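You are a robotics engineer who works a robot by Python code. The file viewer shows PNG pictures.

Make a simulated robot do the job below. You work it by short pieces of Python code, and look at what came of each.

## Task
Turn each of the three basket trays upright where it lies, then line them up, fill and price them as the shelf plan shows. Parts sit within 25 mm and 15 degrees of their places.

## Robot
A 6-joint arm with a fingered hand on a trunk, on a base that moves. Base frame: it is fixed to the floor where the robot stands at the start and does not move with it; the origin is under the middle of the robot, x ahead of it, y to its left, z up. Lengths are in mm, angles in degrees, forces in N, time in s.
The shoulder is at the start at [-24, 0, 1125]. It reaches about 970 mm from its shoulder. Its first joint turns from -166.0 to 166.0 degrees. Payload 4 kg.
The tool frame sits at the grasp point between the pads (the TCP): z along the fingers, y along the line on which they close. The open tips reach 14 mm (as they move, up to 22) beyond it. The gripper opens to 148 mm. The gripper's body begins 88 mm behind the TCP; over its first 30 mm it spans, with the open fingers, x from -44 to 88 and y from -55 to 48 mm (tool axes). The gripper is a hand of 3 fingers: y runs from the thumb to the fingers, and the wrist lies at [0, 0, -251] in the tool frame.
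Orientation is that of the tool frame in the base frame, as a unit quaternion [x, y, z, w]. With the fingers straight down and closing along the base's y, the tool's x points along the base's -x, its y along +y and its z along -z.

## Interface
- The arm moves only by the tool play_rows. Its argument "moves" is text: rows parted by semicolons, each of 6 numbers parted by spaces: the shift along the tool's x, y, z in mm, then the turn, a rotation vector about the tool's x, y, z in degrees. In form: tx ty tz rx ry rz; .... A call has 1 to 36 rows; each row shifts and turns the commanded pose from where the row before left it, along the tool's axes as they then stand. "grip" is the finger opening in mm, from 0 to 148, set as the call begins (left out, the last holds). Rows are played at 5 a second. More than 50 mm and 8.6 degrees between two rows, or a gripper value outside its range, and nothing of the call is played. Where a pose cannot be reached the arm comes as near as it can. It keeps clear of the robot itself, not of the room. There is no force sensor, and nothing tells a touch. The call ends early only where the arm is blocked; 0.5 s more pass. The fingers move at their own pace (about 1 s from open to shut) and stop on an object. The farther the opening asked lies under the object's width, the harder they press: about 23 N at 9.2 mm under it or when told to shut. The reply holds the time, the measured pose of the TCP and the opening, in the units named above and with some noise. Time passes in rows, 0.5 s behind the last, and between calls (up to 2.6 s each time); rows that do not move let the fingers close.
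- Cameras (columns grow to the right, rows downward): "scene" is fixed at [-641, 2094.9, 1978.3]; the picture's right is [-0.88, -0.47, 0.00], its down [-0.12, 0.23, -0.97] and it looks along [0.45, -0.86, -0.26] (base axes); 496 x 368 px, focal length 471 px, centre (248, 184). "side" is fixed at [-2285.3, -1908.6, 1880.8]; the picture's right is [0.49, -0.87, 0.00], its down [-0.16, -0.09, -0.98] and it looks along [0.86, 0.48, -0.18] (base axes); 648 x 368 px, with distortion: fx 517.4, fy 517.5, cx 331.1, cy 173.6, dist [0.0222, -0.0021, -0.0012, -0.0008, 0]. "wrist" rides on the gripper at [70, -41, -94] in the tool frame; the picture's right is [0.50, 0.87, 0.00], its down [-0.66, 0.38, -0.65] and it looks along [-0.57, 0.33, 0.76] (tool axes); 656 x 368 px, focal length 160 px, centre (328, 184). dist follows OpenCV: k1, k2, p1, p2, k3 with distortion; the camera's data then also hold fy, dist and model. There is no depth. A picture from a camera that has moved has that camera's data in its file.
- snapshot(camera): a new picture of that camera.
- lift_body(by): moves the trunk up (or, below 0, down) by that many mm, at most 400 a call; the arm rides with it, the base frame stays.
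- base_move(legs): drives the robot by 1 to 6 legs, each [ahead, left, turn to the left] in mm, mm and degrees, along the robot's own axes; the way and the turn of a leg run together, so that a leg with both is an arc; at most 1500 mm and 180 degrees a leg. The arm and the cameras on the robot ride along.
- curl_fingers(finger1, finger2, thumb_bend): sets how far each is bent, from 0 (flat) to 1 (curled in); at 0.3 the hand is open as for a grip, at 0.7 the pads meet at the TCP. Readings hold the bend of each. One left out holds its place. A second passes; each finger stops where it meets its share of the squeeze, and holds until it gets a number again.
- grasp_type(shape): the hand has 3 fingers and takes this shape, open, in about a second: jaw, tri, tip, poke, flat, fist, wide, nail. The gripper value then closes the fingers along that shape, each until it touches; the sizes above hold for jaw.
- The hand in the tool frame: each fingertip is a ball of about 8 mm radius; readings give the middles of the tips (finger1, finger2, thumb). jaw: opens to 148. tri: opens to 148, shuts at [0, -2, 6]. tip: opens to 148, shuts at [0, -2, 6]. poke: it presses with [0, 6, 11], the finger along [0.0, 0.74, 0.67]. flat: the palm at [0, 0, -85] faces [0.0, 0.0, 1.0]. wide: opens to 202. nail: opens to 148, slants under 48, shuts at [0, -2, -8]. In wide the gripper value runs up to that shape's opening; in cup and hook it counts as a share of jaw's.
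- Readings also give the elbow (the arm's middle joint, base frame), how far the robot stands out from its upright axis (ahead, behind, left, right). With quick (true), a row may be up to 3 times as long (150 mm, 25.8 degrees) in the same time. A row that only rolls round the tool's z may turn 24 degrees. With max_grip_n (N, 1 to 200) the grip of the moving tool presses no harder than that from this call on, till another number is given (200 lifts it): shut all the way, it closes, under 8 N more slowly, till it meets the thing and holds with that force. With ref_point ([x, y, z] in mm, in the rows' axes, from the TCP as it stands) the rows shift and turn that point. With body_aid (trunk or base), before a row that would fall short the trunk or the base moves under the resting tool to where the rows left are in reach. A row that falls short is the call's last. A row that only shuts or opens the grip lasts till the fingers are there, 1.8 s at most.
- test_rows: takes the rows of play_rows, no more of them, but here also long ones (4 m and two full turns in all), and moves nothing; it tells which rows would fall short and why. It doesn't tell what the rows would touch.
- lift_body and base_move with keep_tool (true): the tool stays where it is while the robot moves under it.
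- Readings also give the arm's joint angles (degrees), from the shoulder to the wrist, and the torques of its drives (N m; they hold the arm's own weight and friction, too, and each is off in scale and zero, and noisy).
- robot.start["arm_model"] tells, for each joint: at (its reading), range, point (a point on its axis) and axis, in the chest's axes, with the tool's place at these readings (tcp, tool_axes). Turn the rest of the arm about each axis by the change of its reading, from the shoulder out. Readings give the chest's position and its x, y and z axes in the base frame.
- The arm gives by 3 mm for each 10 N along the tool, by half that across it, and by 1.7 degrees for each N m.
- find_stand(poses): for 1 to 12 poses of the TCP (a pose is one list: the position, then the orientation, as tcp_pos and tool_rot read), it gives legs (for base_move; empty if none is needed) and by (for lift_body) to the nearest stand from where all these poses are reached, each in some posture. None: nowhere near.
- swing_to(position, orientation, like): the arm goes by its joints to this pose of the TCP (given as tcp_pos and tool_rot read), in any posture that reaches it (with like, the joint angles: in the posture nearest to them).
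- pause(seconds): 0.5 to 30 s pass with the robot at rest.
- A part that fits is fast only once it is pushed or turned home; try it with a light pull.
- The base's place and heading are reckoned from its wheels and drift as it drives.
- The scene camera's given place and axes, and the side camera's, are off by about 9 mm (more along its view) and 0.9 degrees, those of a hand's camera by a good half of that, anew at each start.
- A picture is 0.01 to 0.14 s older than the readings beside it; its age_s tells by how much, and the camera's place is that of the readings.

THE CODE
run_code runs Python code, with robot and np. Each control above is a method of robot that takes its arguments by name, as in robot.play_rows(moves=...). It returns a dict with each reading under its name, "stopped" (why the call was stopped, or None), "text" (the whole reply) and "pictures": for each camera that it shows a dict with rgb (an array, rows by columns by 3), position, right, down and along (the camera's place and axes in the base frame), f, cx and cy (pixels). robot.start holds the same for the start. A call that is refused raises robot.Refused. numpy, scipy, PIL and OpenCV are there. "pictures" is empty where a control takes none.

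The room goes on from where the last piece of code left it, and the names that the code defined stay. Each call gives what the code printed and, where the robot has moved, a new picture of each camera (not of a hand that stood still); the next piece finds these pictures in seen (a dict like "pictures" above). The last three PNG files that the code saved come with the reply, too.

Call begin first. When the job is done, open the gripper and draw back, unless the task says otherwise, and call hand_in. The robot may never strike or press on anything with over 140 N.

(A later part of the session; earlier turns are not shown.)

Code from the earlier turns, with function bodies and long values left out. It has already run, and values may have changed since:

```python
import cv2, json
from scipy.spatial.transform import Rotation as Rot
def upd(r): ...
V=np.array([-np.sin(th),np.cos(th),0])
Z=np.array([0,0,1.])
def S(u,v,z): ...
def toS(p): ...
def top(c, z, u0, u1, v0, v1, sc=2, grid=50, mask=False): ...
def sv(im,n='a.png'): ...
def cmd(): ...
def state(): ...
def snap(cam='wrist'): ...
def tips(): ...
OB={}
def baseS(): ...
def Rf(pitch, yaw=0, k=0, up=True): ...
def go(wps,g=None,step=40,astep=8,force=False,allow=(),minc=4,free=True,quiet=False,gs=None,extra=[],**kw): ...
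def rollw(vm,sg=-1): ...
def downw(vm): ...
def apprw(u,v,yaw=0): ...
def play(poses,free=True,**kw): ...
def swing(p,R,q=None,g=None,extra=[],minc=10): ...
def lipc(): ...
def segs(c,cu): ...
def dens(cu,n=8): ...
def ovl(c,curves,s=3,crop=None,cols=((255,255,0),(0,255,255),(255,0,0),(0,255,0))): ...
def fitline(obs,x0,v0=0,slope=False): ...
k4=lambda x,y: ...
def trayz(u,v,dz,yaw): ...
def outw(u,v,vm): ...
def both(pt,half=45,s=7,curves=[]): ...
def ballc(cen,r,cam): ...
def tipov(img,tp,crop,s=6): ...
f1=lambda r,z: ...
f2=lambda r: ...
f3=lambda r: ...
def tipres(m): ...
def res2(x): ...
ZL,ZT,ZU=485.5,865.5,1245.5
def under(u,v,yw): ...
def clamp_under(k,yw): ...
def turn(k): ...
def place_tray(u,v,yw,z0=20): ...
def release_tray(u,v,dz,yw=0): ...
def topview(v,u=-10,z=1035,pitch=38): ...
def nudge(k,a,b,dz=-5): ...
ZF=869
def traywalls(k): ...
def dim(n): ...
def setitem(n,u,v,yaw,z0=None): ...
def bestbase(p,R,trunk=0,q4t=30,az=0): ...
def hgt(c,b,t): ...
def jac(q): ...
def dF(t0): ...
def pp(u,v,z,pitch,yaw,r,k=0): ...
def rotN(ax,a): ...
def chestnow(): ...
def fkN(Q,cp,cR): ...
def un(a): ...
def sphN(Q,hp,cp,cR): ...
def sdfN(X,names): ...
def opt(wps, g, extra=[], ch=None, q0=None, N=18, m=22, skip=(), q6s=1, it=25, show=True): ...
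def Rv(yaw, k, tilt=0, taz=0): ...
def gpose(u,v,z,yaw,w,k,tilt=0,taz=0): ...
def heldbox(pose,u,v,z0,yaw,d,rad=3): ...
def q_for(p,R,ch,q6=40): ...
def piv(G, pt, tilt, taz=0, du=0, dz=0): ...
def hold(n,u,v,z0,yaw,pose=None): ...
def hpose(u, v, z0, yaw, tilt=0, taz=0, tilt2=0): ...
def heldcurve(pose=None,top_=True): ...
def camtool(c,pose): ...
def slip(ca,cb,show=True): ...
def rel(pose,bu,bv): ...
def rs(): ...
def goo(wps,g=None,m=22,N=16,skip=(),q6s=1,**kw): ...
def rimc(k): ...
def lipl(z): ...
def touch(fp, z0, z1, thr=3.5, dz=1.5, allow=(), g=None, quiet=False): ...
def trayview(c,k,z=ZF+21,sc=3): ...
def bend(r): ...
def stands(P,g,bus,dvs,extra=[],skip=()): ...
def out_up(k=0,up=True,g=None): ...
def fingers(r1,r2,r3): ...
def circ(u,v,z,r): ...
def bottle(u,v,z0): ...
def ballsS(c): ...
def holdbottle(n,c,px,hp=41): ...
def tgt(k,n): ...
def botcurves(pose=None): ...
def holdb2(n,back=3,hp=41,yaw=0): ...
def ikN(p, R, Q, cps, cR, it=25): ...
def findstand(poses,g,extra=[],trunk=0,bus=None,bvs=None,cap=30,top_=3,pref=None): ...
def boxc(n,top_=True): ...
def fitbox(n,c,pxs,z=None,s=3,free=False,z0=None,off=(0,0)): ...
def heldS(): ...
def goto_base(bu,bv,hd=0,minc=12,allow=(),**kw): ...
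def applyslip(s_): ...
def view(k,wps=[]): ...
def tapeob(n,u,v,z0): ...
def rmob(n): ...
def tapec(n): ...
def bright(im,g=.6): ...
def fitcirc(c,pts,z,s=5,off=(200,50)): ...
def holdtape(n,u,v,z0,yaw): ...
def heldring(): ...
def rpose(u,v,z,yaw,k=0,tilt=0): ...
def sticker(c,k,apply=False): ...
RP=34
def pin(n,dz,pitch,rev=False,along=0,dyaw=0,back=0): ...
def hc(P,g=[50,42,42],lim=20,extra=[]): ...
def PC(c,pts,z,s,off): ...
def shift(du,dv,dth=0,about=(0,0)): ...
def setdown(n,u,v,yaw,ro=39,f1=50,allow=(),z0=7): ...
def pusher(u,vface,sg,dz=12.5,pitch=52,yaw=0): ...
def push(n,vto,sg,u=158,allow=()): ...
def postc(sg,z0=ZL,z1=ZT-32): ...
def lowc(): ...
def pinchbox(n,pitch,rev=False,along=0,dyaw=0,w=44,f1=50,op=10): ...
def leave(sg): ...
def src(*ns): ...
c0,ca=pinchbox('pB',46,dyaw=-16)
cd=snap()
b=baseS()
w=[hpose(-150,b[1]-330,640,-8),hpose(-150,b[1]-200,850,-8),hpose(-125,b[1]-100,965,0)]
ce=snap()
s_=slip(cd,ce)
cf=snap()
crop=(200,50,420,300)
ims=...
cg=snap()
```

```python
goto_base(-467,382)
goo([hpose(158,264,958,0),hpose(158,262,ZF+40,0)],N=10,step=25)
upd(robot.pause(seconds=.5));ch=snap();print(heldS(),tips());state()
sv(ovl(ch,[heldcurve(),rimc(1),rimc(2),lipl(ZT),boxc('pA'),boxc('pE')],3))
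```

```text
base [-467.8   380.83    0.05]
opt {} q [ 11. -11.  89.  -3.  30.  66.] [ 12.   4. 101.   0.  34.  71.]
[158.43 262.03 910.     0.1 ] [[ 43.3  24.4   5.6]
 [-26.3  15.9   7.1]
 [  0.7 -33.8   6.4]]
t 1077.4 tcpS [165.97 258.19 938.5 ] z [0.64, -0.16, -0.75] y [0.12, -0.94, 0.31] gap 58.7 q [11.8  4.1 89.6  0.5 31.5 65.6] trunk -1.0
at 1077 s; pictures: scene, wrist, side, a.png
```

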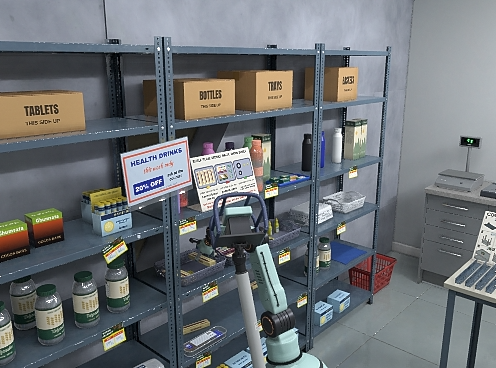

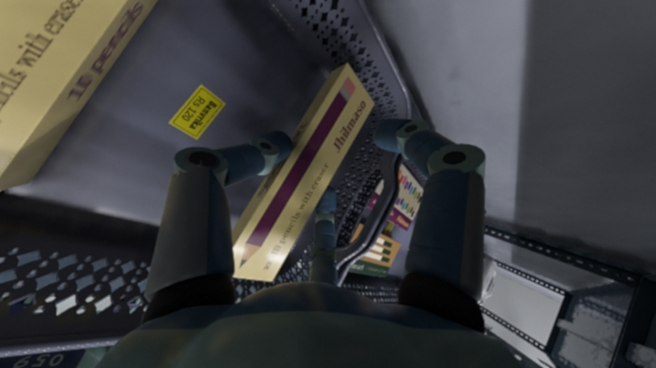

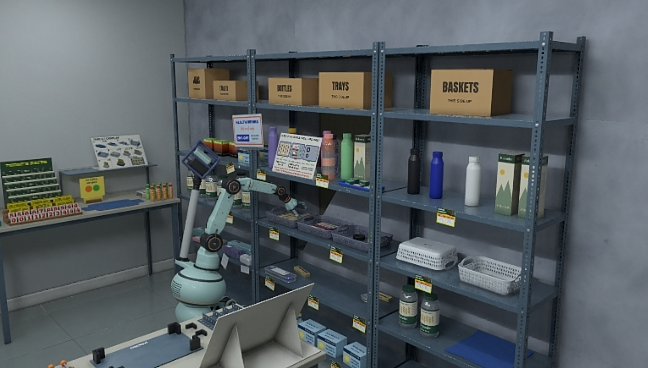

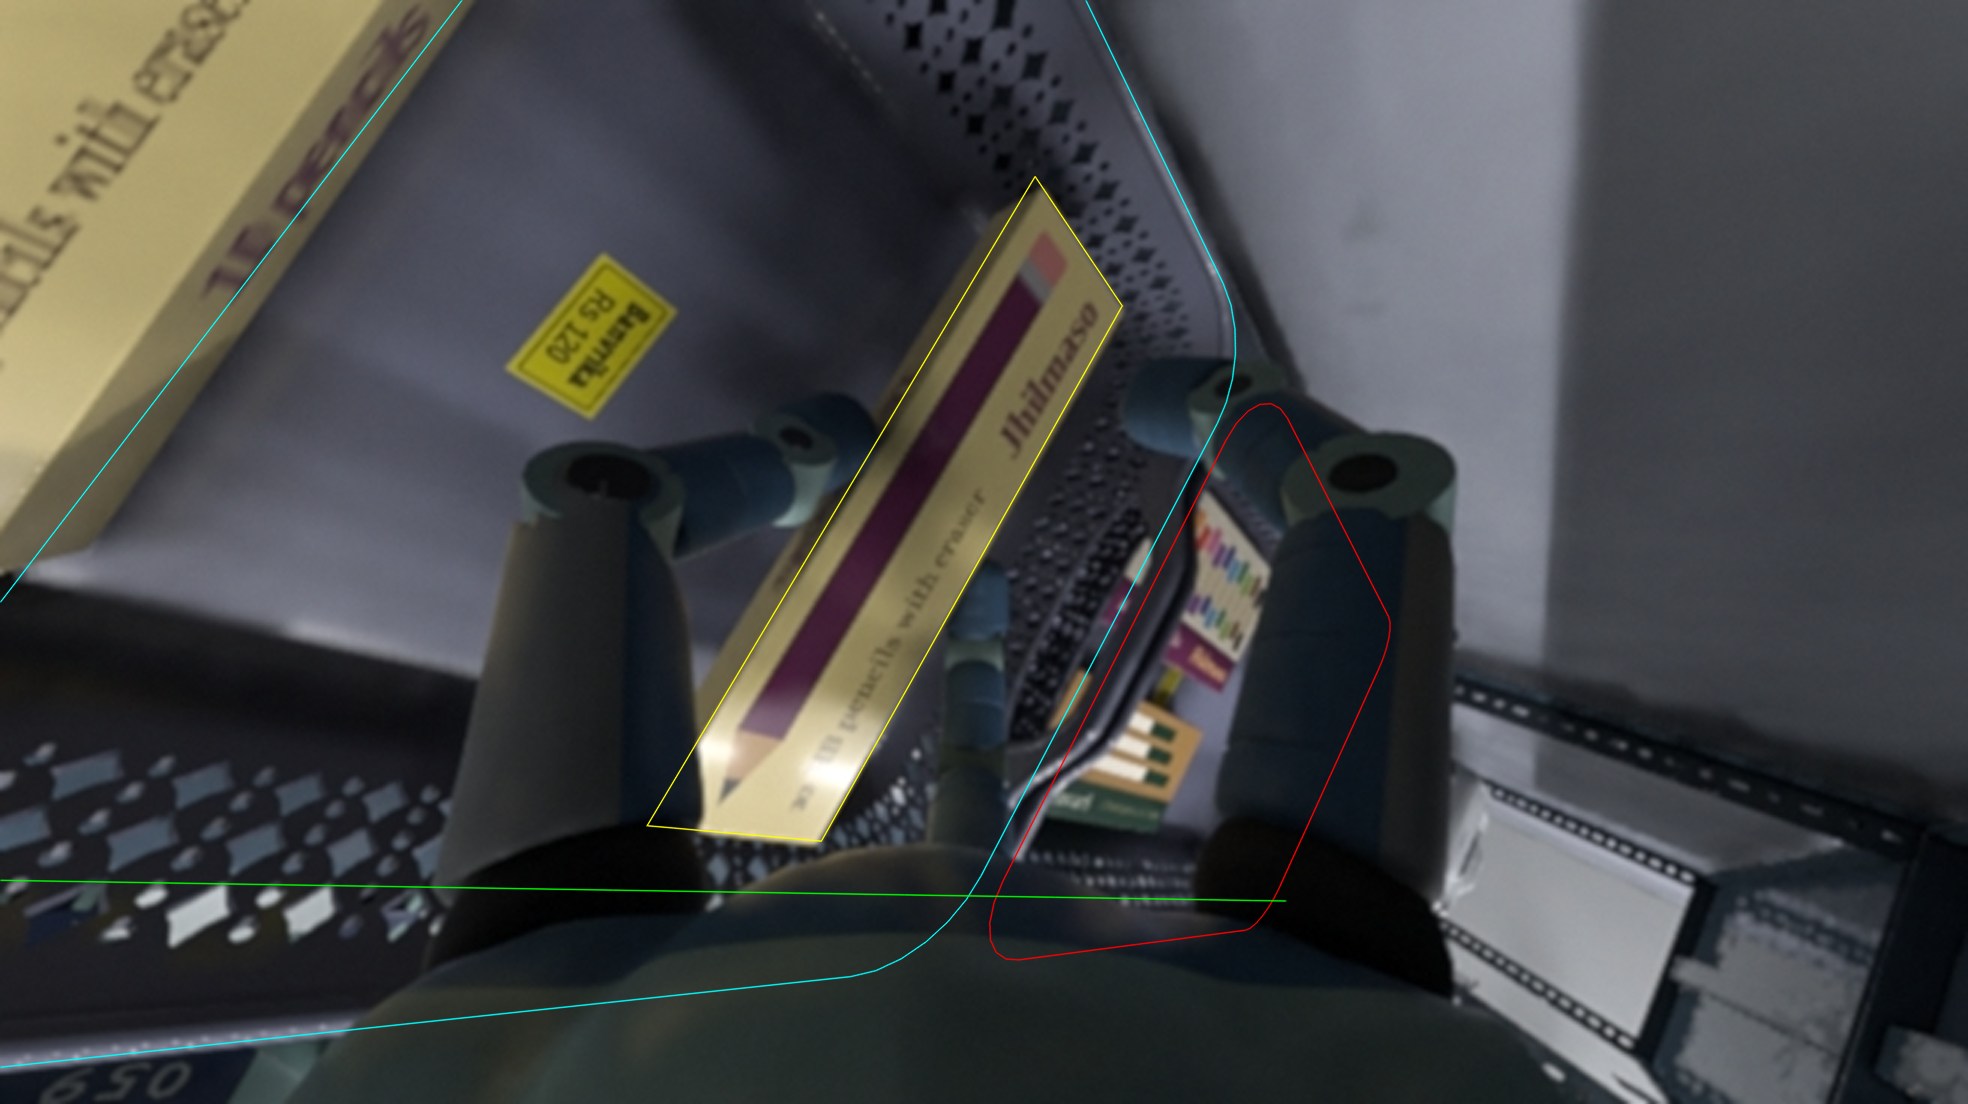

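```python
im=top(ch,ZF+1.5,100,220,280,400,4,0);sv(im,'b.png')
try: d=sticker(ch,1)
except Exception as e: print(e)
P=PC(ch,[(604,254),(677,312),(592,419),(506,368)],ZF+1.5,3,(0,0));print(P,P.mean(0))
print(PC(ch,[(380,0),(0,520)],ZF+21.5,3,(0,0)),PC(ch,[(478,0),(95,545)],ZF+1.5,3,(0,0)))
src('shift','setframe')
```

```text
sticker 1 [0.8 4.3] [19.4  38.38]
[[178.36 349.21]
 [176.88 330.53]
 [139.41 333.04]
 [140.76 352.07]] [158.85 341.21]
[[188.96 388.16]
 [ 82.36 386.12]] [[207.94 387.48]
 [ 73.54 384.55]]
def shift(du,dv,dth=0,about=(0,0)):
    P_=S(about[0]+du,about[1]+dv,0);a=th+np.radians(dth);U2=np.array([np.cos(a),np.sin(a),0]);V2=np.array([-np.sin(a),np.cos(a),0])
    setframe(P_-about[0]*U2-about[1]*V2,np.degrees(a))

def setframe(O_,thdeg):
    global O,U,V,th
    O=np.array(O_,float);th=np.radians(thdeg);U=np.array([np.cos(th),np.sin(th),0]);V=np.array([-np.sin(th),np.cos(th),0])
at 1077 s; pictures: b.png
```

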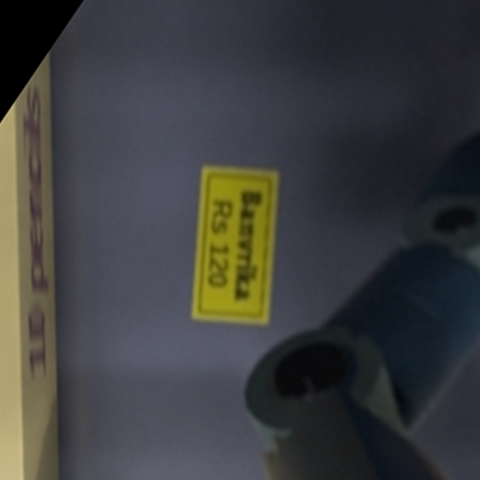

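```python
shift(.8,4.5,.4,(158,337))
setdown('pB',158,259,0,ro=41)
upd(robot.pause(seconds=.5));c=snap()
sv(ovl(c,[boxc('pB'),rimc(1),boxc('pE')],3))
```

```text
chk n=3 err 0.0 dq 1 q4 90..92 q5 0..0 q6 28..32 q7 66..66 {'bT': '17 held@2'}
touch [(874.5, -0.2), (873.0, -0.3), (871.5, 0.7), (870.0, 2.5)]
at 1085 s; pictures: scene, wrist, side, a.png
```

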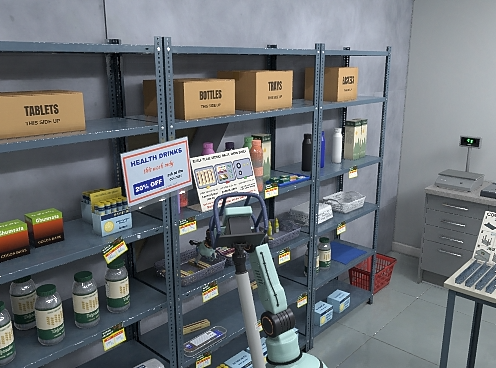

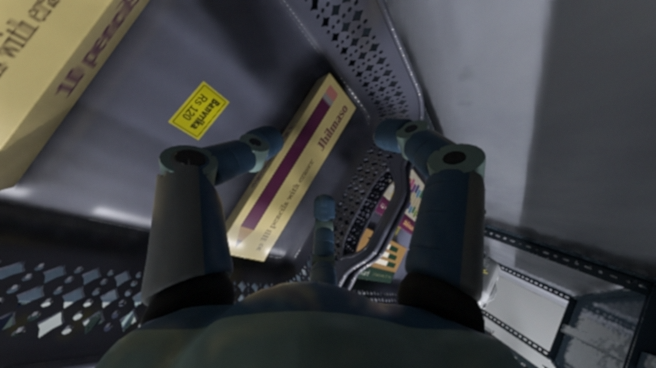

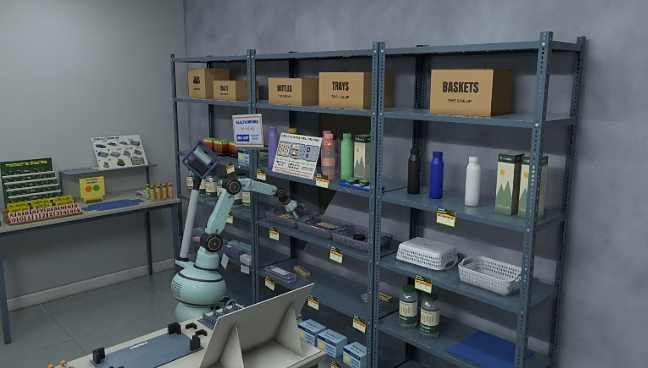

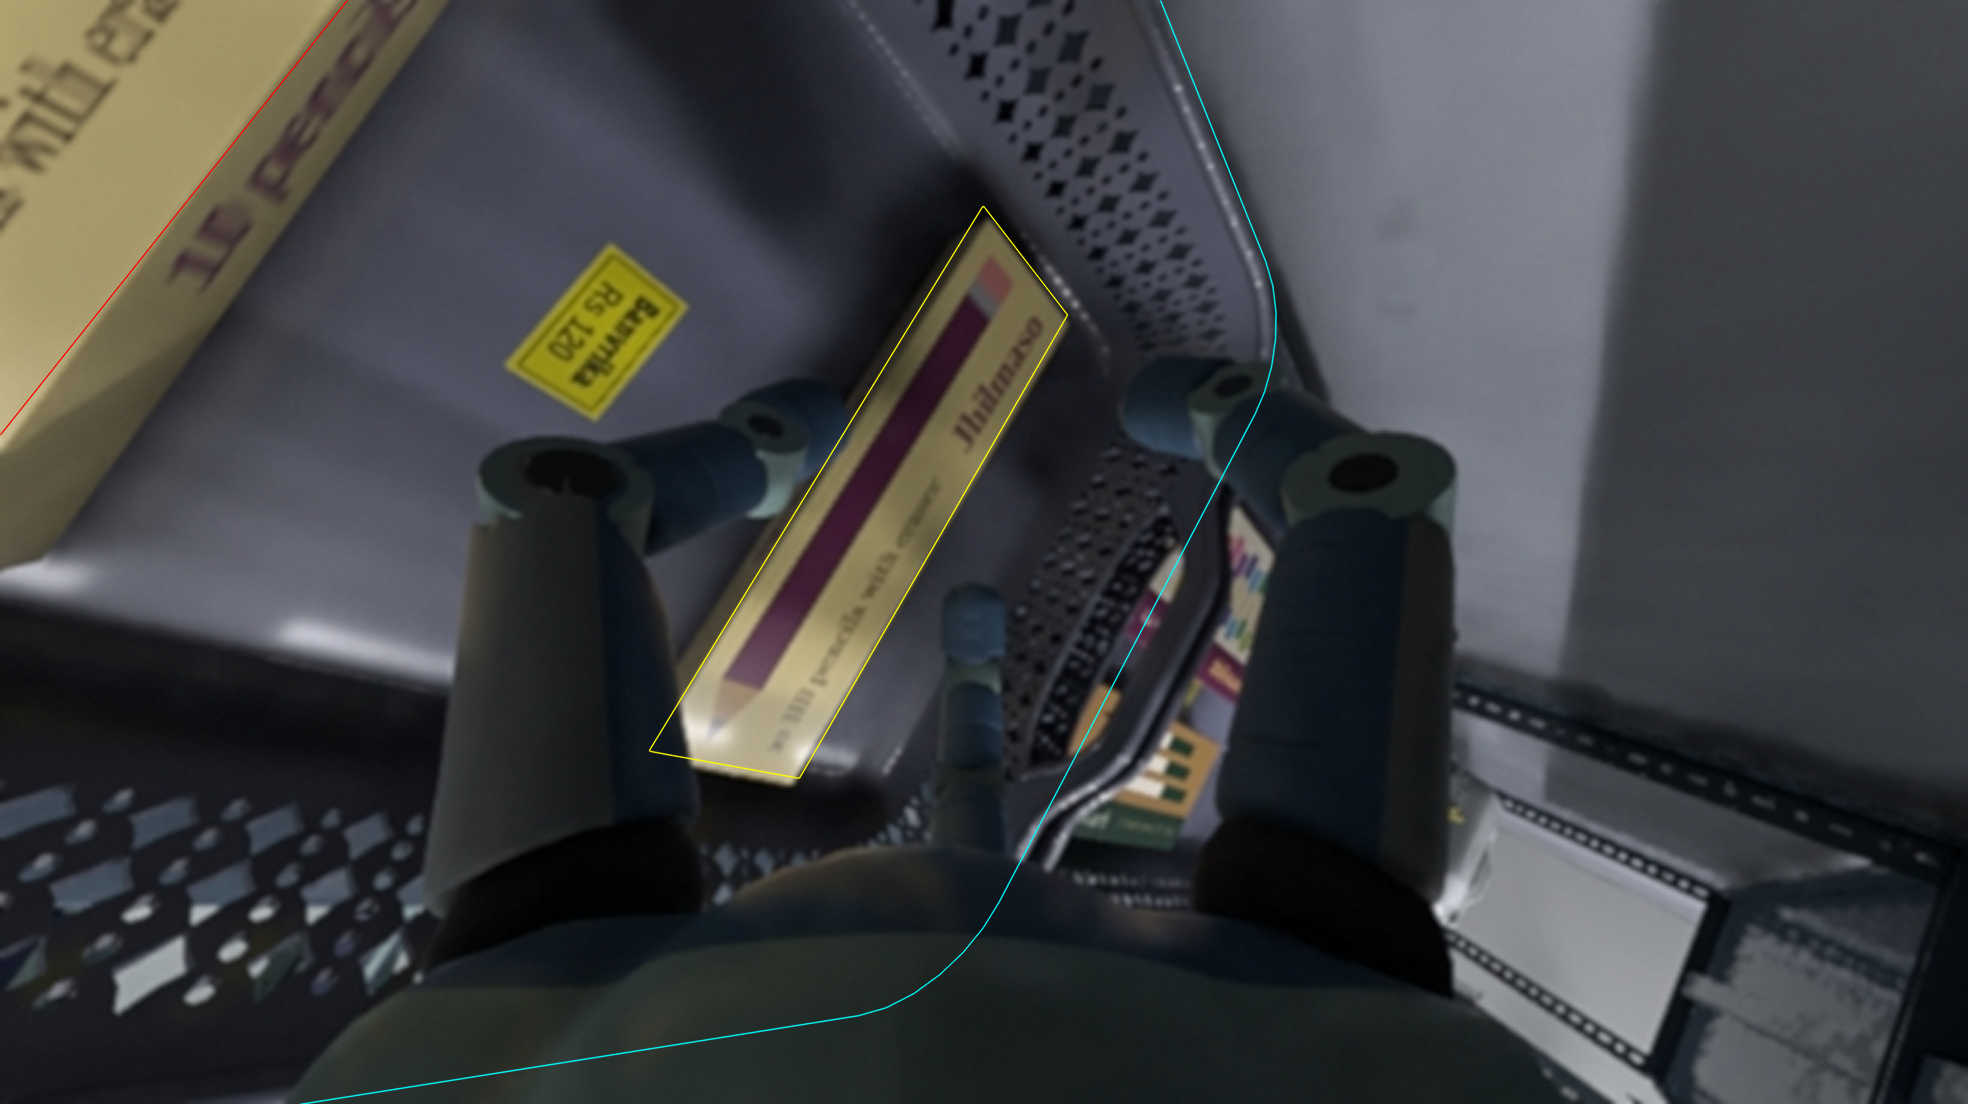

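```python
fitbox('pB',c,[(984,218),(1068,316),(793,786)],z0=ZF+1.5)
for vf in (293,246.5):
    stands(pusher(158,vf,-1),[25,42,42],[-468],[-40,20,80,140,200],skip=('bT','pB'))
```

```text
pB [156.3 258.4  -0.5 179.   44. ] res 1.8
-468 247 e0 [-19.  40.  33. -42. 104. 163.] {}
-468 307 e0 [-13.  35.  43. -40.  97. 161.] {}
-468 367 e0 [ -8.  32.  48. -39.  92. 158.] {'tagUL': (26, 'fore')}
-468 427 e0 [ -1.  31.  50. -38.  87. 154.] {'tagUL': (24, 'fore')}
-468 487 e0 [  5.  31.  49. -37.  84. 149.] {'tagUL': (25, 'fore')}
-468 200 e0 [-19.  40.  33. -42. 104. 163.] {'t1R0': (26, 'tip1'), 't1R1': (20, 'f1.2'), 't1R2': (20, 'f1.2'), 't1Rh': (22, 'f1.2')}
-468 260 e0 [-13.  35.  43. -40.  97. 161.] {'t1R0': (26, 'tip1'), 't1R1': (20, 'f1.2'), 't1R2': (20, 'f1.2'), 't1Rh': (22, 'f1.2')}
-468 320 e0 [ -8.  32.  48. -39.  92. 158.] {'t1R0': (26, 'tip1'), 't1R1': (20, 'f1.2'), 't1R2': (20, 'f1.2'), 't1Rh': (22, 'f1.2')}
-468 380 e0 [ -1.  31.  50. -38.  87. 154.] {'tagUL': (30, 'fore'), 't1R0': (26, 'tip1'), 't1R1': (20, 'f1.2'), 't1R2': (20, 'f1.2'), 't1Rh': (22, 'f1.2')}
-468 440 e0 [  5.  31.  49. -37.  84. 149.] {'tagUL': (26, 'fore'), 't1R0': (26, 'tip1'), 't1R1': (20, 'f1.2'), 't1R2': (20, 'f1.2'), 't1Rh': (22, 'f1.2')}
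at 1085 s; pictures: none, as the robot has not moved
```

```python
P=cmd();go([(P[0]+12*Z+25*V,P[1])],step=10,quiet=True,allow=('pB',))
fingers(25,42,42)
goo([pp(158,300,ZF+58,50,-45,42),pusher(158,258.4+22+14,-1,36)],step=25)
state()
c=push('pB',224.5,-1,u=156.5)
sv(ovl(c,[boxc('pB'),rimc(1),boxc('pE')],3))
```

```text
opt {'tagUL': '12 fore@15.0'} q [-11.   4.  45. -57.  32.  72.] [  8.  32.  90.  -4.  93. 155.]
t 1092.0 tcpS [157.85 286.61 922.6 ] z [-0.0, -0.62, -0.79] y [-0.87, -0.39, 0.31] gap 44.9 q [ -6.5  31.8  44.8 -39.5  93.4 155.1] trunk -1.0
chk n=12 err 0.0 dq 1 q4 50..51 q5 -39..-38 q6 86..90 q7 154..158 {'bT': '9 tip3@11', 't1R1': '20 f1.2@11', 't1R2': '19 f1.2@11', 'pB': '-16 tip3@11'}
force [-0.09  0.61 -0.11]
at 1098 s; pictures: scene, wrist, side, a.png
```

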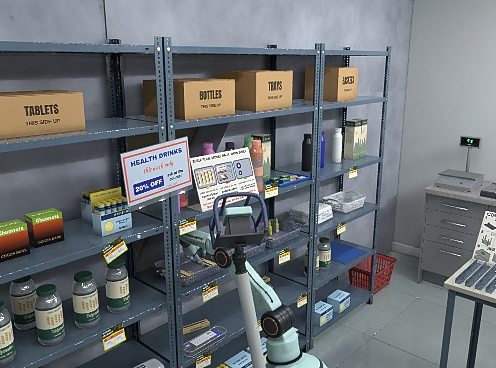

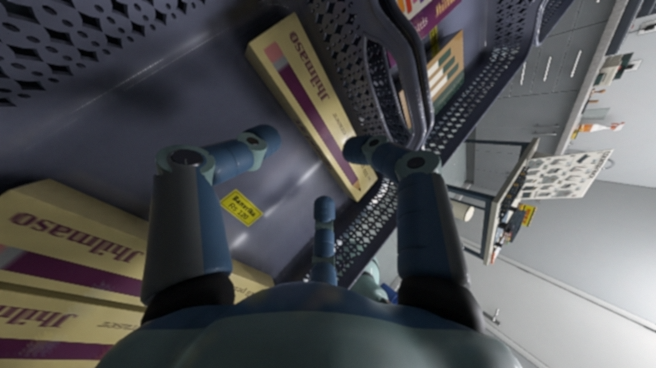

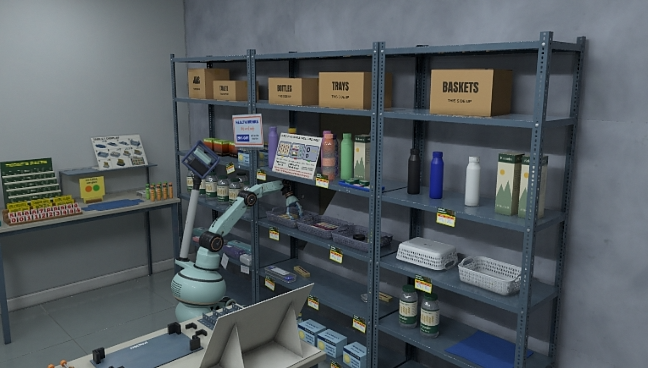

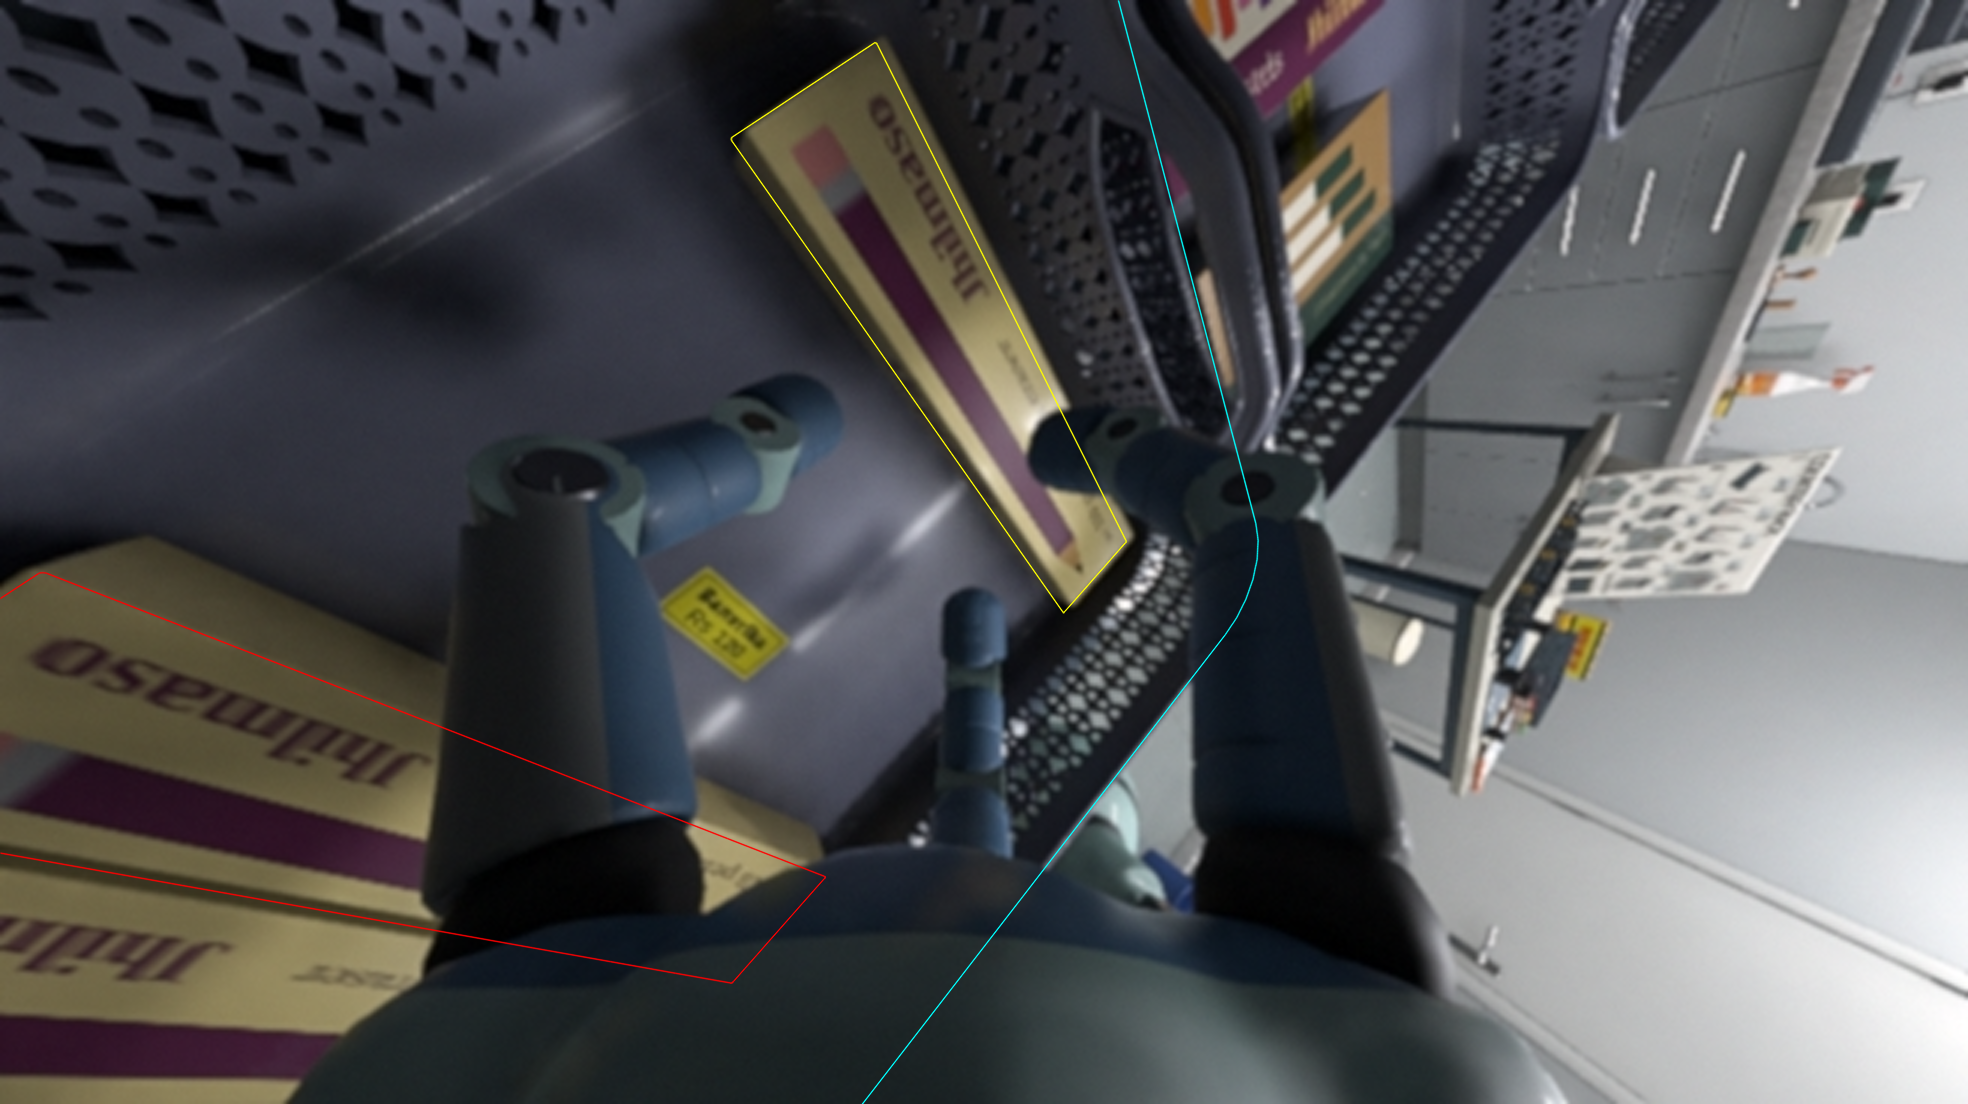

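```python
fitbox('pB',c,[(738,137),(882,42),(1130,538),(1066,608)],z0=ZF+1.5)
leave(-1);state()
for pitch in (30,36,42):
    print('pitch',pitch)
    stands(pin('pD',13.5,pitch,True),[50,42,42],[-470,-520],[-450,-350,-250,-150],skip=('pD',))
print(OB['clearB'],OB['tagTL'])
```

```text
pB [155.9 222.5   0.2 179.   44. ] res 0.9
opt {'tagUL': '10 fore@0.0'} q [ -8. -32.  45. -52.  37.  62.] [ -1.  31. 117.  -2.  92. 158.]
t 1102.2 tcpS [ -61.97  384.67 1012.2 ] z [0.62, 0.0, -0.79] y [0.39, -0.87, 0.31] gap 44.9 q [ -1.7 -32.9 116.6  -1.5  44.3  61.8] trunk -1.0
pitch 30
-470 -155 e0 [-20.  78.  32.  73.  46. -49.] {'bL': (1, 'f3.2'), 'bT': (22, 'fore'), 'clearB': (28, 'f3.1')}
-470 -55 e0 [-12.  70.  49.  80.  50. -63.] {'bL': (1, 'f3.2'), 'bT': (-15, 'fore'), 'clearB': (28, 'f3.1')}
-470 45 e0 [ -3.  67.  55.  79.  57. -69.] {'bL': (1, 'f3.2'), 'bT': (-27, 'fore'), 't2F0': (26, 'fore'), 'clearB': (28, 'f3.1')}
-470 145 e0 [  5.  68.  55.  75.  64. -70.] {'bL': (1, 'f3.2'), 'bT': (-25, 'fore'), 't2F0': (27, 'fore'), 't2L0': (30, 'fore'), 'clearB': (28, 'f3.1')}
-520 -155 e24 [-19.  87.  12.  65.  47. -36.] {'bL': (1, 'f3.2'), 'clearB': (28, 'f3.1')}
-520 -55 e6 [-11.  87.  12.  65.  57. -39.] {'bL': (1, 'f3.2'), 'clearB': (28, 'f3.1')}
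-520 45 e0 [ -3.  82.  23.  68.  62. -49.] {'bL': (1, 'f3.2'), 'clearB': (28, 'f3.1')}
-520 145 e0 [  5.  83.  20.  67.  70. -51.] {'bL': (1, 'f3.2'), 'clearB': (28, 'f3.1')}
pitch 36
-470 -154 e0 [-21.  78.  30.  62.  44. -39.] {'bL': (2, 'tip3'), 'bT': (14, 'fore'), 'clearB': (29, 'f3.1')}
-470 -54 e0 [-13.  69.  49.  71.  47. -56.] {'bL': (2, 'tip3'), 'bT': (-23, 'fore'), 't2F0': (27, 'fore'), 'clearB': (29, 'f3.1')}
-470 46 e0 [ -5.  65.  56.  72.  53. -64.] {'bL': (2, 'tip3'), 'bT': (-31, 'fore'), 't2F0': (15, 'fore'), 't2F1': (28, 'fore'), 'clearB': (29, 'f3.1')}
-470 146 e0 [  4.  65.  56.  69.  60. -67.] {'bL': (2, 'tip3'), 'bT': (-31, 'fore'), 't2F0': (14, 'fore'), 't2L0': (13, 'fore'), 't2F1': (28, 'fore'), 'clearB': (29, 'f3.1')}
-520 -154 e26 [-20.  86.  12.  55.  47. -28.] {'bL': (2, 'tip3'), 'clearB': (29, 'f3.1')}
-520 -54 e6 [-12.  85.  12.  57.  56. -33.] {'bL': (2, 'tip3'), 'clearB': (29, 'f3.1')}
-520 46 e0 [ -4.  79.  25.  61.  60. -45.] {'bL': (2, 'tip3'), 'clearB': (29, 'f3.1')}
-520 146 e0 [  4.  79.  26.  61.  67. -49.] {'bL': (2, 'tip3'), 'bT': (30, 'fore'), 'clearB': (29, 'f3.1')}
pitch 42
-470 -152 e0 [-22.  79.  24.  50.  46. -26.] {'bL': (3, 'tip3'), 'bT': (15, 'fore'), 'clearB': (29, 'f3.1')}
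-470 -52 e0 [-14.  67.  48.  62.  45. -47.] {'bL': (3, 'tip3'), 'bT': (-29, 'fore'), 't2F0': (18, 'fore'), 'clearB': (29, 'f3.1')}
-470 48 e0 [ -6.  64.  56.  64.  49. -57.] {'bL': (3, 'tip3'), 'bT': (-42, 'fore'), 't2F0': (4, 'fore'), 't2L0': (16, 'fore'), 't2F1': (19, 'fore'), 't2F2': (30, 'fore'), 'clearB': (29, 'f3.1'), 'pens': (29, 'fore')}
-470 148 e0 [  3.  63.  57.  63.  56. -61.] {'bL': (3, 'tip3'), 'bT': (-44, 'fore'), 't1F0': (22, 'fore'), 't1R0': (27, 'fore'), 't2F0': (1, 'fore'), 't2L0': (-3, 'fore'), 't2F1': (17, 'fore'), 't2L1': (14, 'fore'), 't2F2': (27, 'fore'), 'clearB': (29, 'f3.1'), 'pens': (27, 'fore')}
-520 -152 e29 [-21.  84.  12.  46.  47. -21.] {'bL': (3, 'tip3'), 'clearB': (29, 'f3.1')}
-520 -52 e8 [-13.  84.  12.  49.  55. -27.] {'bL': (3, 'tip3'), 'clearB': (29, 'f3.1')}
-520 48 e0 [ -6.  78.  24.  53.  59. -38.] {'bL': (3, 'tip3'), 'bT': (19, 'fore'), 'clearB': (29, 'f3.1')}
-520 148 e0 [  2.  76.  28.  55.  64. -45.] {'bL': (3, 'tip3'), 'bT': (13, 'fore'), 'clearB': (29, 'f3.1')}
(array([ 58., 352., 502.]), array([ 47.5, 150. ,  16.5]), 0) (array([  0. , 346. , 815.5]), array([ 4. , 56. , 47.5]), 0)
at 1102 s; pictures: scene, wrist, side
```

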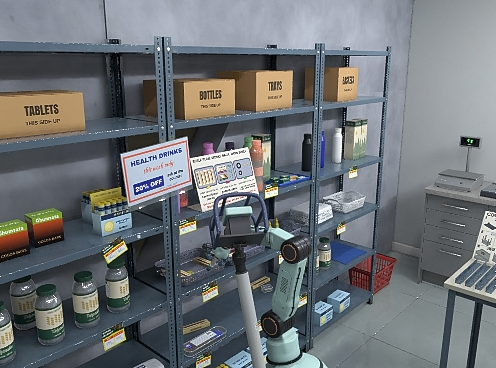

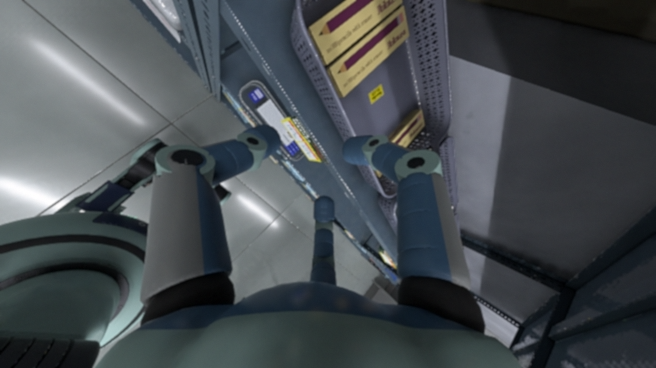

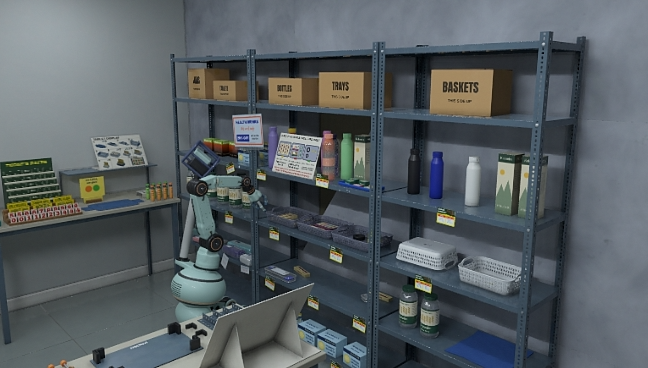

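```python
pre=pin('pD',62,33,True,back=90)
for P in (pre,pin('pD',36,33,True,back=15),pin('pD',13.5,33,True),pin('pD',36,33,True)):
    stands(P,[50,44,44],[-515],[60-toS(P[0])[1]],skip=('pD',))
goto_base(-690,60)
fingers(50,44,44)
goo([(S(-130,120,820),Rf(45,35,1,False)) if False else pp(-120,150,800,42,40,RP),rel(pre,-515,60)],N=20,m=28)
state();upd(robot.pause(seconds=.5));c=snap();sv(ovl(c,lowc(),3))
```

```text
-515 60 e0 [  5.  64.  51.  69.  64. -61.] {'bT': (-27, 'fore'), 't2F0': (25, 'fore'), 'clearB': (29, 'f3.2')}
-515 60 e0 [ -1.  72.  39.  68.  61. -54.] {'bL': (24, 'tip3'), 'bT': (-1, 'fore'), 'clearB': (27, 'f3.1')}
-515 60 e0 [ -3.  77.  31.  67.  61. -51.] {'bL': (1, 'tip3'), 'bT': (27, 'fore'), 'clearB': (28, 'f3.1')}
-515 60 e0 [ -3.  73.  36.  67.  60. -52.] {'bL': (24, 'tip3'), 'bT': (3, 'fore')}
base [-694.55   51.21   -0.25]
opt {} q [ -1. -33.  53.  -1.  44. -62.] [  4.  63. 116.  69.  63.  61.]
t 1111.5 tcpS [  5.6  201.87 564.1 ] z [0.2, 0.81, -0.54] y [0.91, 0.06, 0.42] gap 67.4 q [  4.   63.   53.7  69.5  63.1 -62.8] trunk 0.0
at 1112 s; pictures: scene, wrist, side, a.png
```

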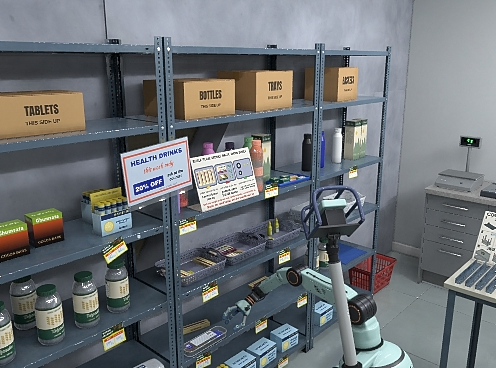

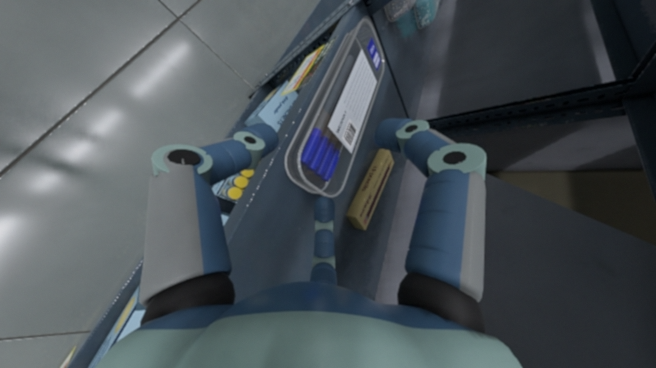

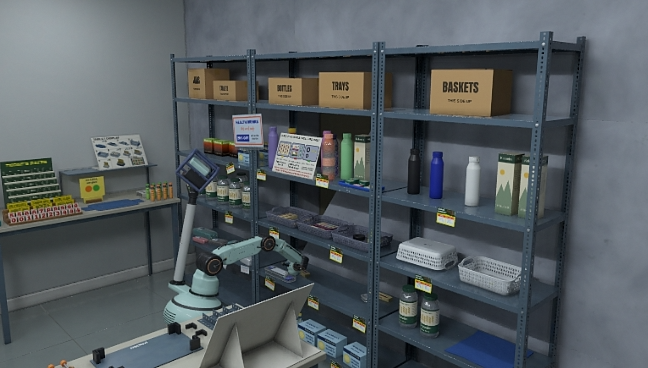

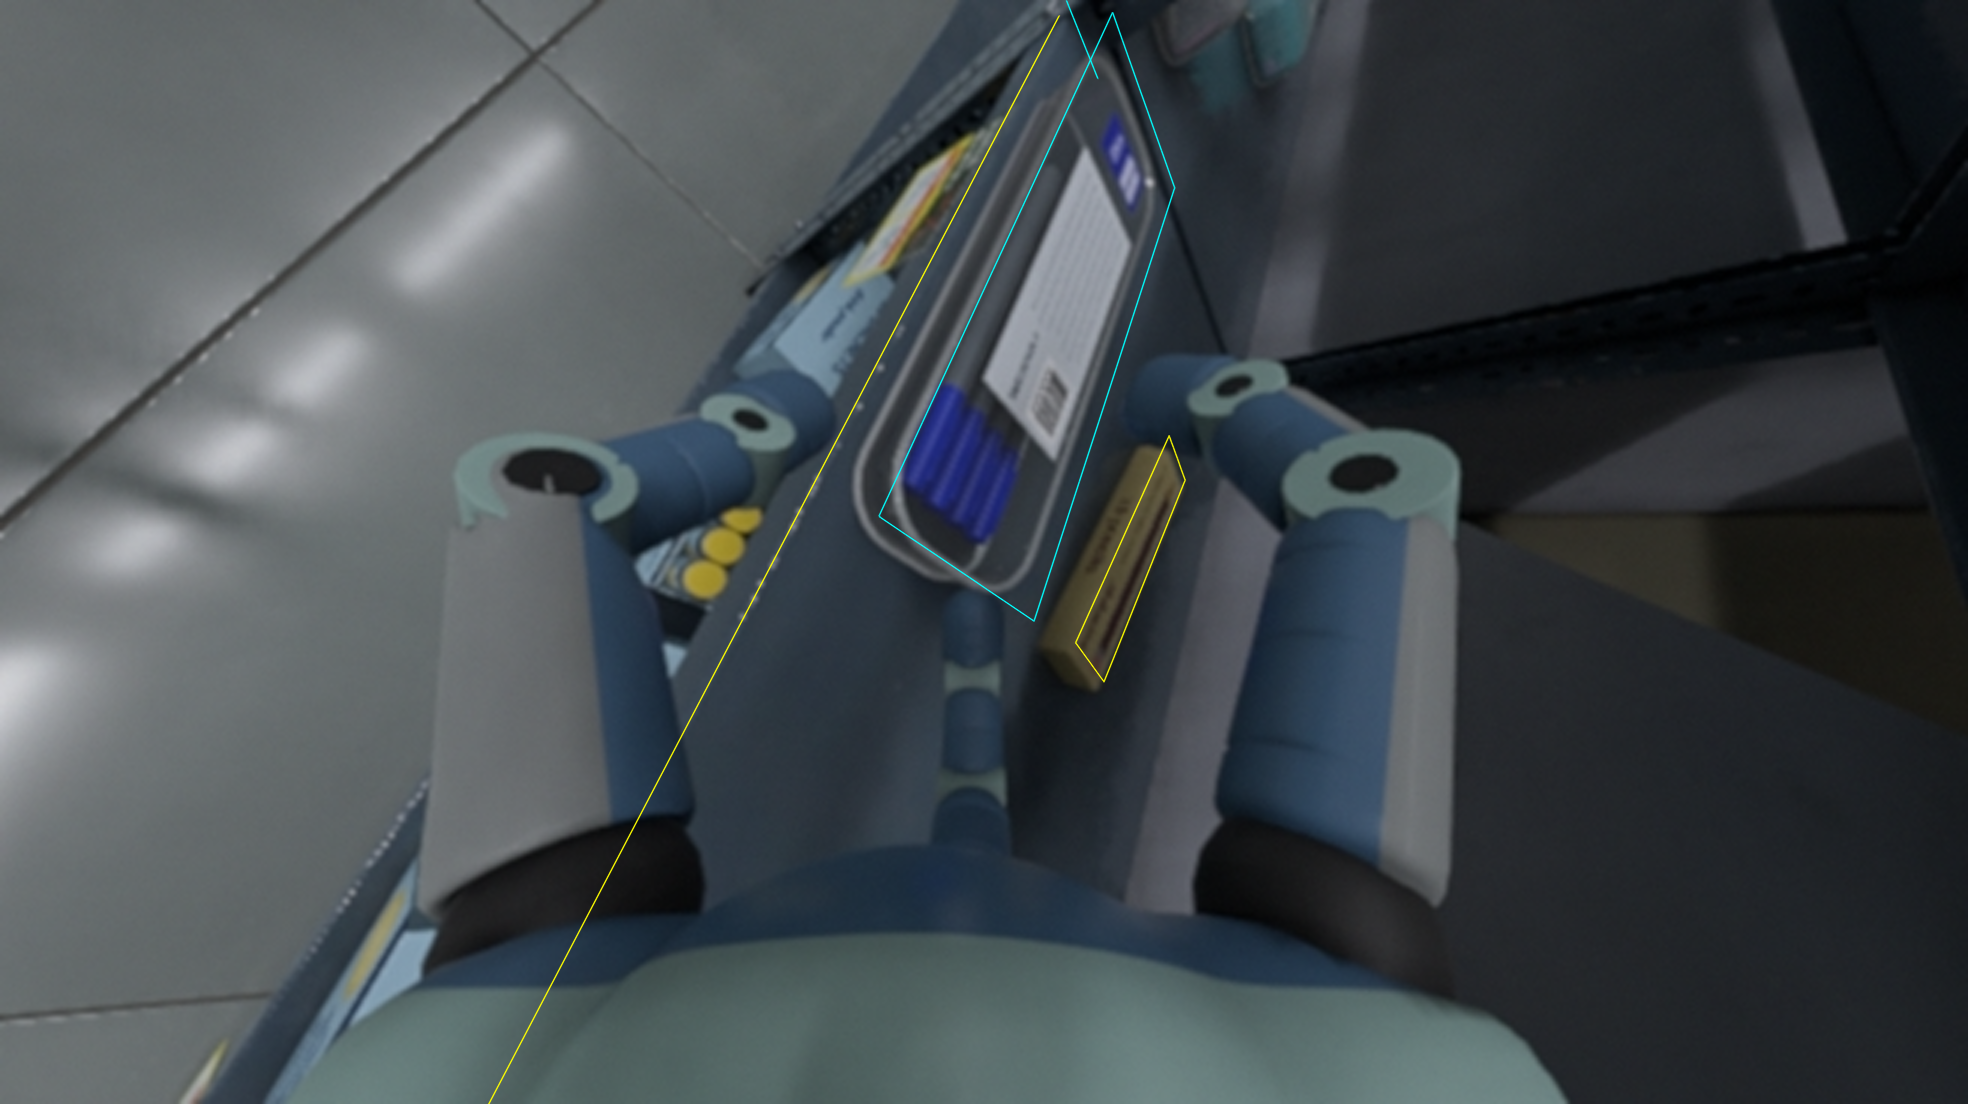

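```python
print(PC(c,[(1160,447),(1180,487),(1097,687),(1072,648)],ZL+20,3,(0,0)),toS(boxc('pD'))[[0,5,10,15]] if 0 else '')
x=fitbox('pD',c,[(1160,447),(1180,487),(1097,687),(1072,648)]);setitem('pD',207,291.5,-103.7,ZL)
for bu in(-520,-528,-536):
  for bv in (40,100):
    print('--',bu,bv)
    for P in (pin('pD',13.5,33,True),pin('pD',34,30,True),pin('pD',36,30,True,back=110)):
        stands(P,[50,44,44],[bu],[bv-toS(P[0])[1]],skip=('pD','bL'))
```

```text
[[199.13 367.62]
 [244.79 363.39]
 [201.25 194.16]
 [163.01 205.88]] 
pD [ 202.   282.8 -103.4  179.    44. ] res 7.3
-- -520 40
-520 40 e0 [ -4.  80.  24.  65.  61. -47.] {'clearB': (28, 'f3.1')}
-520 40 e0 [ -4.  77.  30.  69.  61. -51.] {'bT': (24, 'fore'), 'clearB': (29, 'f3.1')}
-520 40 e0 [  5.  69.  47.  72.  66. -64.] {'bT': (3, 'fore'), 'clearB': (23, 'f3.2')}
-- -520 100
-520 100 e0 [  1.  79.  27.  65.  64. -50.] {'clearB': (28, 'f3.1')}
-520 100 e0 [  1.  76.  31.  69.  65. -53.] {'bT': (22, 'fore'), 'clearB': (29, 'f3.1')}
-520 100 e0 [ 10.  71.  42.  69.  71. -63.] {'bT': (11, 'fore'), 'clearB': (23, 'f3.2')}
-- -528 40
-528 40 e2 [ -4.  86.  12.  62.  63. -40.] {'clearB': (28, 'f3.1')}
-528 40 e0 [ -3.  82.  18.  66.  64. -45.] {'clearB': (29, 'f3.1')}
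-528 40 e0 [  5.  71.  42.  71.  67. -61.] {'bT': (12, 'fore'), 'clearB': (23, 'f3.2')}
-- -528 100
-528 100 e1 [  1.  86.  12.  62.  68. -43.] {'clearB': (28, 'f3.1')}
-528 100 e0 [  1.  81.  21.  67.  67. -48.] {'clearB': (29, 'f3.1')}
-528 100 e0 [ 10.  74.  37.  69.  72. -60.] {'bT': (21, 'fore'), 'clearB': (23, 'f3.2')}
-- -536 40
-536 40 e7 [ -4.  86.  12.  62.  63. -40.] {'clearB': (28, 'f3.1')}
-536 40 e4 [ -4.  85.  12.  65.  64. -41.] {'clearB': (29, 'f3.1')}
-536 40 e0 [  5.  73.  37.  70.  68. -58.] {'bT': (22, 'fore'), 'clearB': (23, 'f3.2')}
-- -536 100
-536 100 e6 [  1.  86.  12.  62.  67. -42.] {'clearB': (28, 'f3.1')}
-536 100 e3 [  1.  85.  12.  65.  69. -43.] {'clearB': (29, 'f3.1')}
-536 100 e0 [ 10.  76.  31.  68.  73. -57.] {'clearB': (23, 'f3.2')}
at 1112 s; pictures: none, as the robot has not moved
```

```python
shift(-2,-7)
setitem('pD',204,289.8,-103.5,ZL)
def rotq1(P,deg,bu,bv):
    o=S(bu-24,bv,0);Q=Rot.from_rotvec([0,0,np.radians(deg)]).as_matrix();return o+Q@(P[0]-o),Q@P[1]
BU,BV=-524,70
G=pin('pD',37,29,True);pre=rotq1(G,-11,BU,BV)
for a in (0,-4,-8,-11):
    P=rotq1(G,a,BU,BV);stands(P,[50,44,44],[BU],[BV-toS(P[0])[1]])
goo([rel(pre,BU,BV)],N=8,m=25,step=25)
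goto_base(BU,BV)
state();upd(robot.pause(seconds=.5));c=snap();sv(ovl(c,lowc()+[lipl(ZT-32)],3))
```

```text
-524 70 e0 [ -1.  77.  30.  70.  64. -53.] {'bL': (24, 'f3.2'), 'bT': (26, 'fore'), 'pD': (12, 'tip3'), 'clearB': (27, 'f3.1')}
-524 70 e0 [  3.  77.  30.  71.  65. -53.] {'bL': (24, 'f3.2'), 'bT': (26, 'fore'), 'pD': (4, 'f3.2')}
-524 70 e0 [  7.  77.  30.  72.  65. -53.] {'bL': (24, 'f3.2'), 'bT': (28, 'fore'), 'pD': (6, 'tip3')}
-524 70 e0 [ 10.  77.  30.  73.  65. -53.] {'bL': (24, 'f3.2')}
opt {} q [  4.  63.  34.  69.  63. -62.] [  9.  75.  53.  74.  64. -55.]
base [-519.49   65.86   -0.05]
t 1116.1 tcpS [234.81 145.35 541.3 ] z [0.36, 0.8, -0.49] y [0.89, -0.13, 0.44] gap 67.4 q [  9.3  76.1  32.   72.9  64.6 -53.8] trunk -1.0
at 1117 s; pictures: scene, wrist, side, a.png
```

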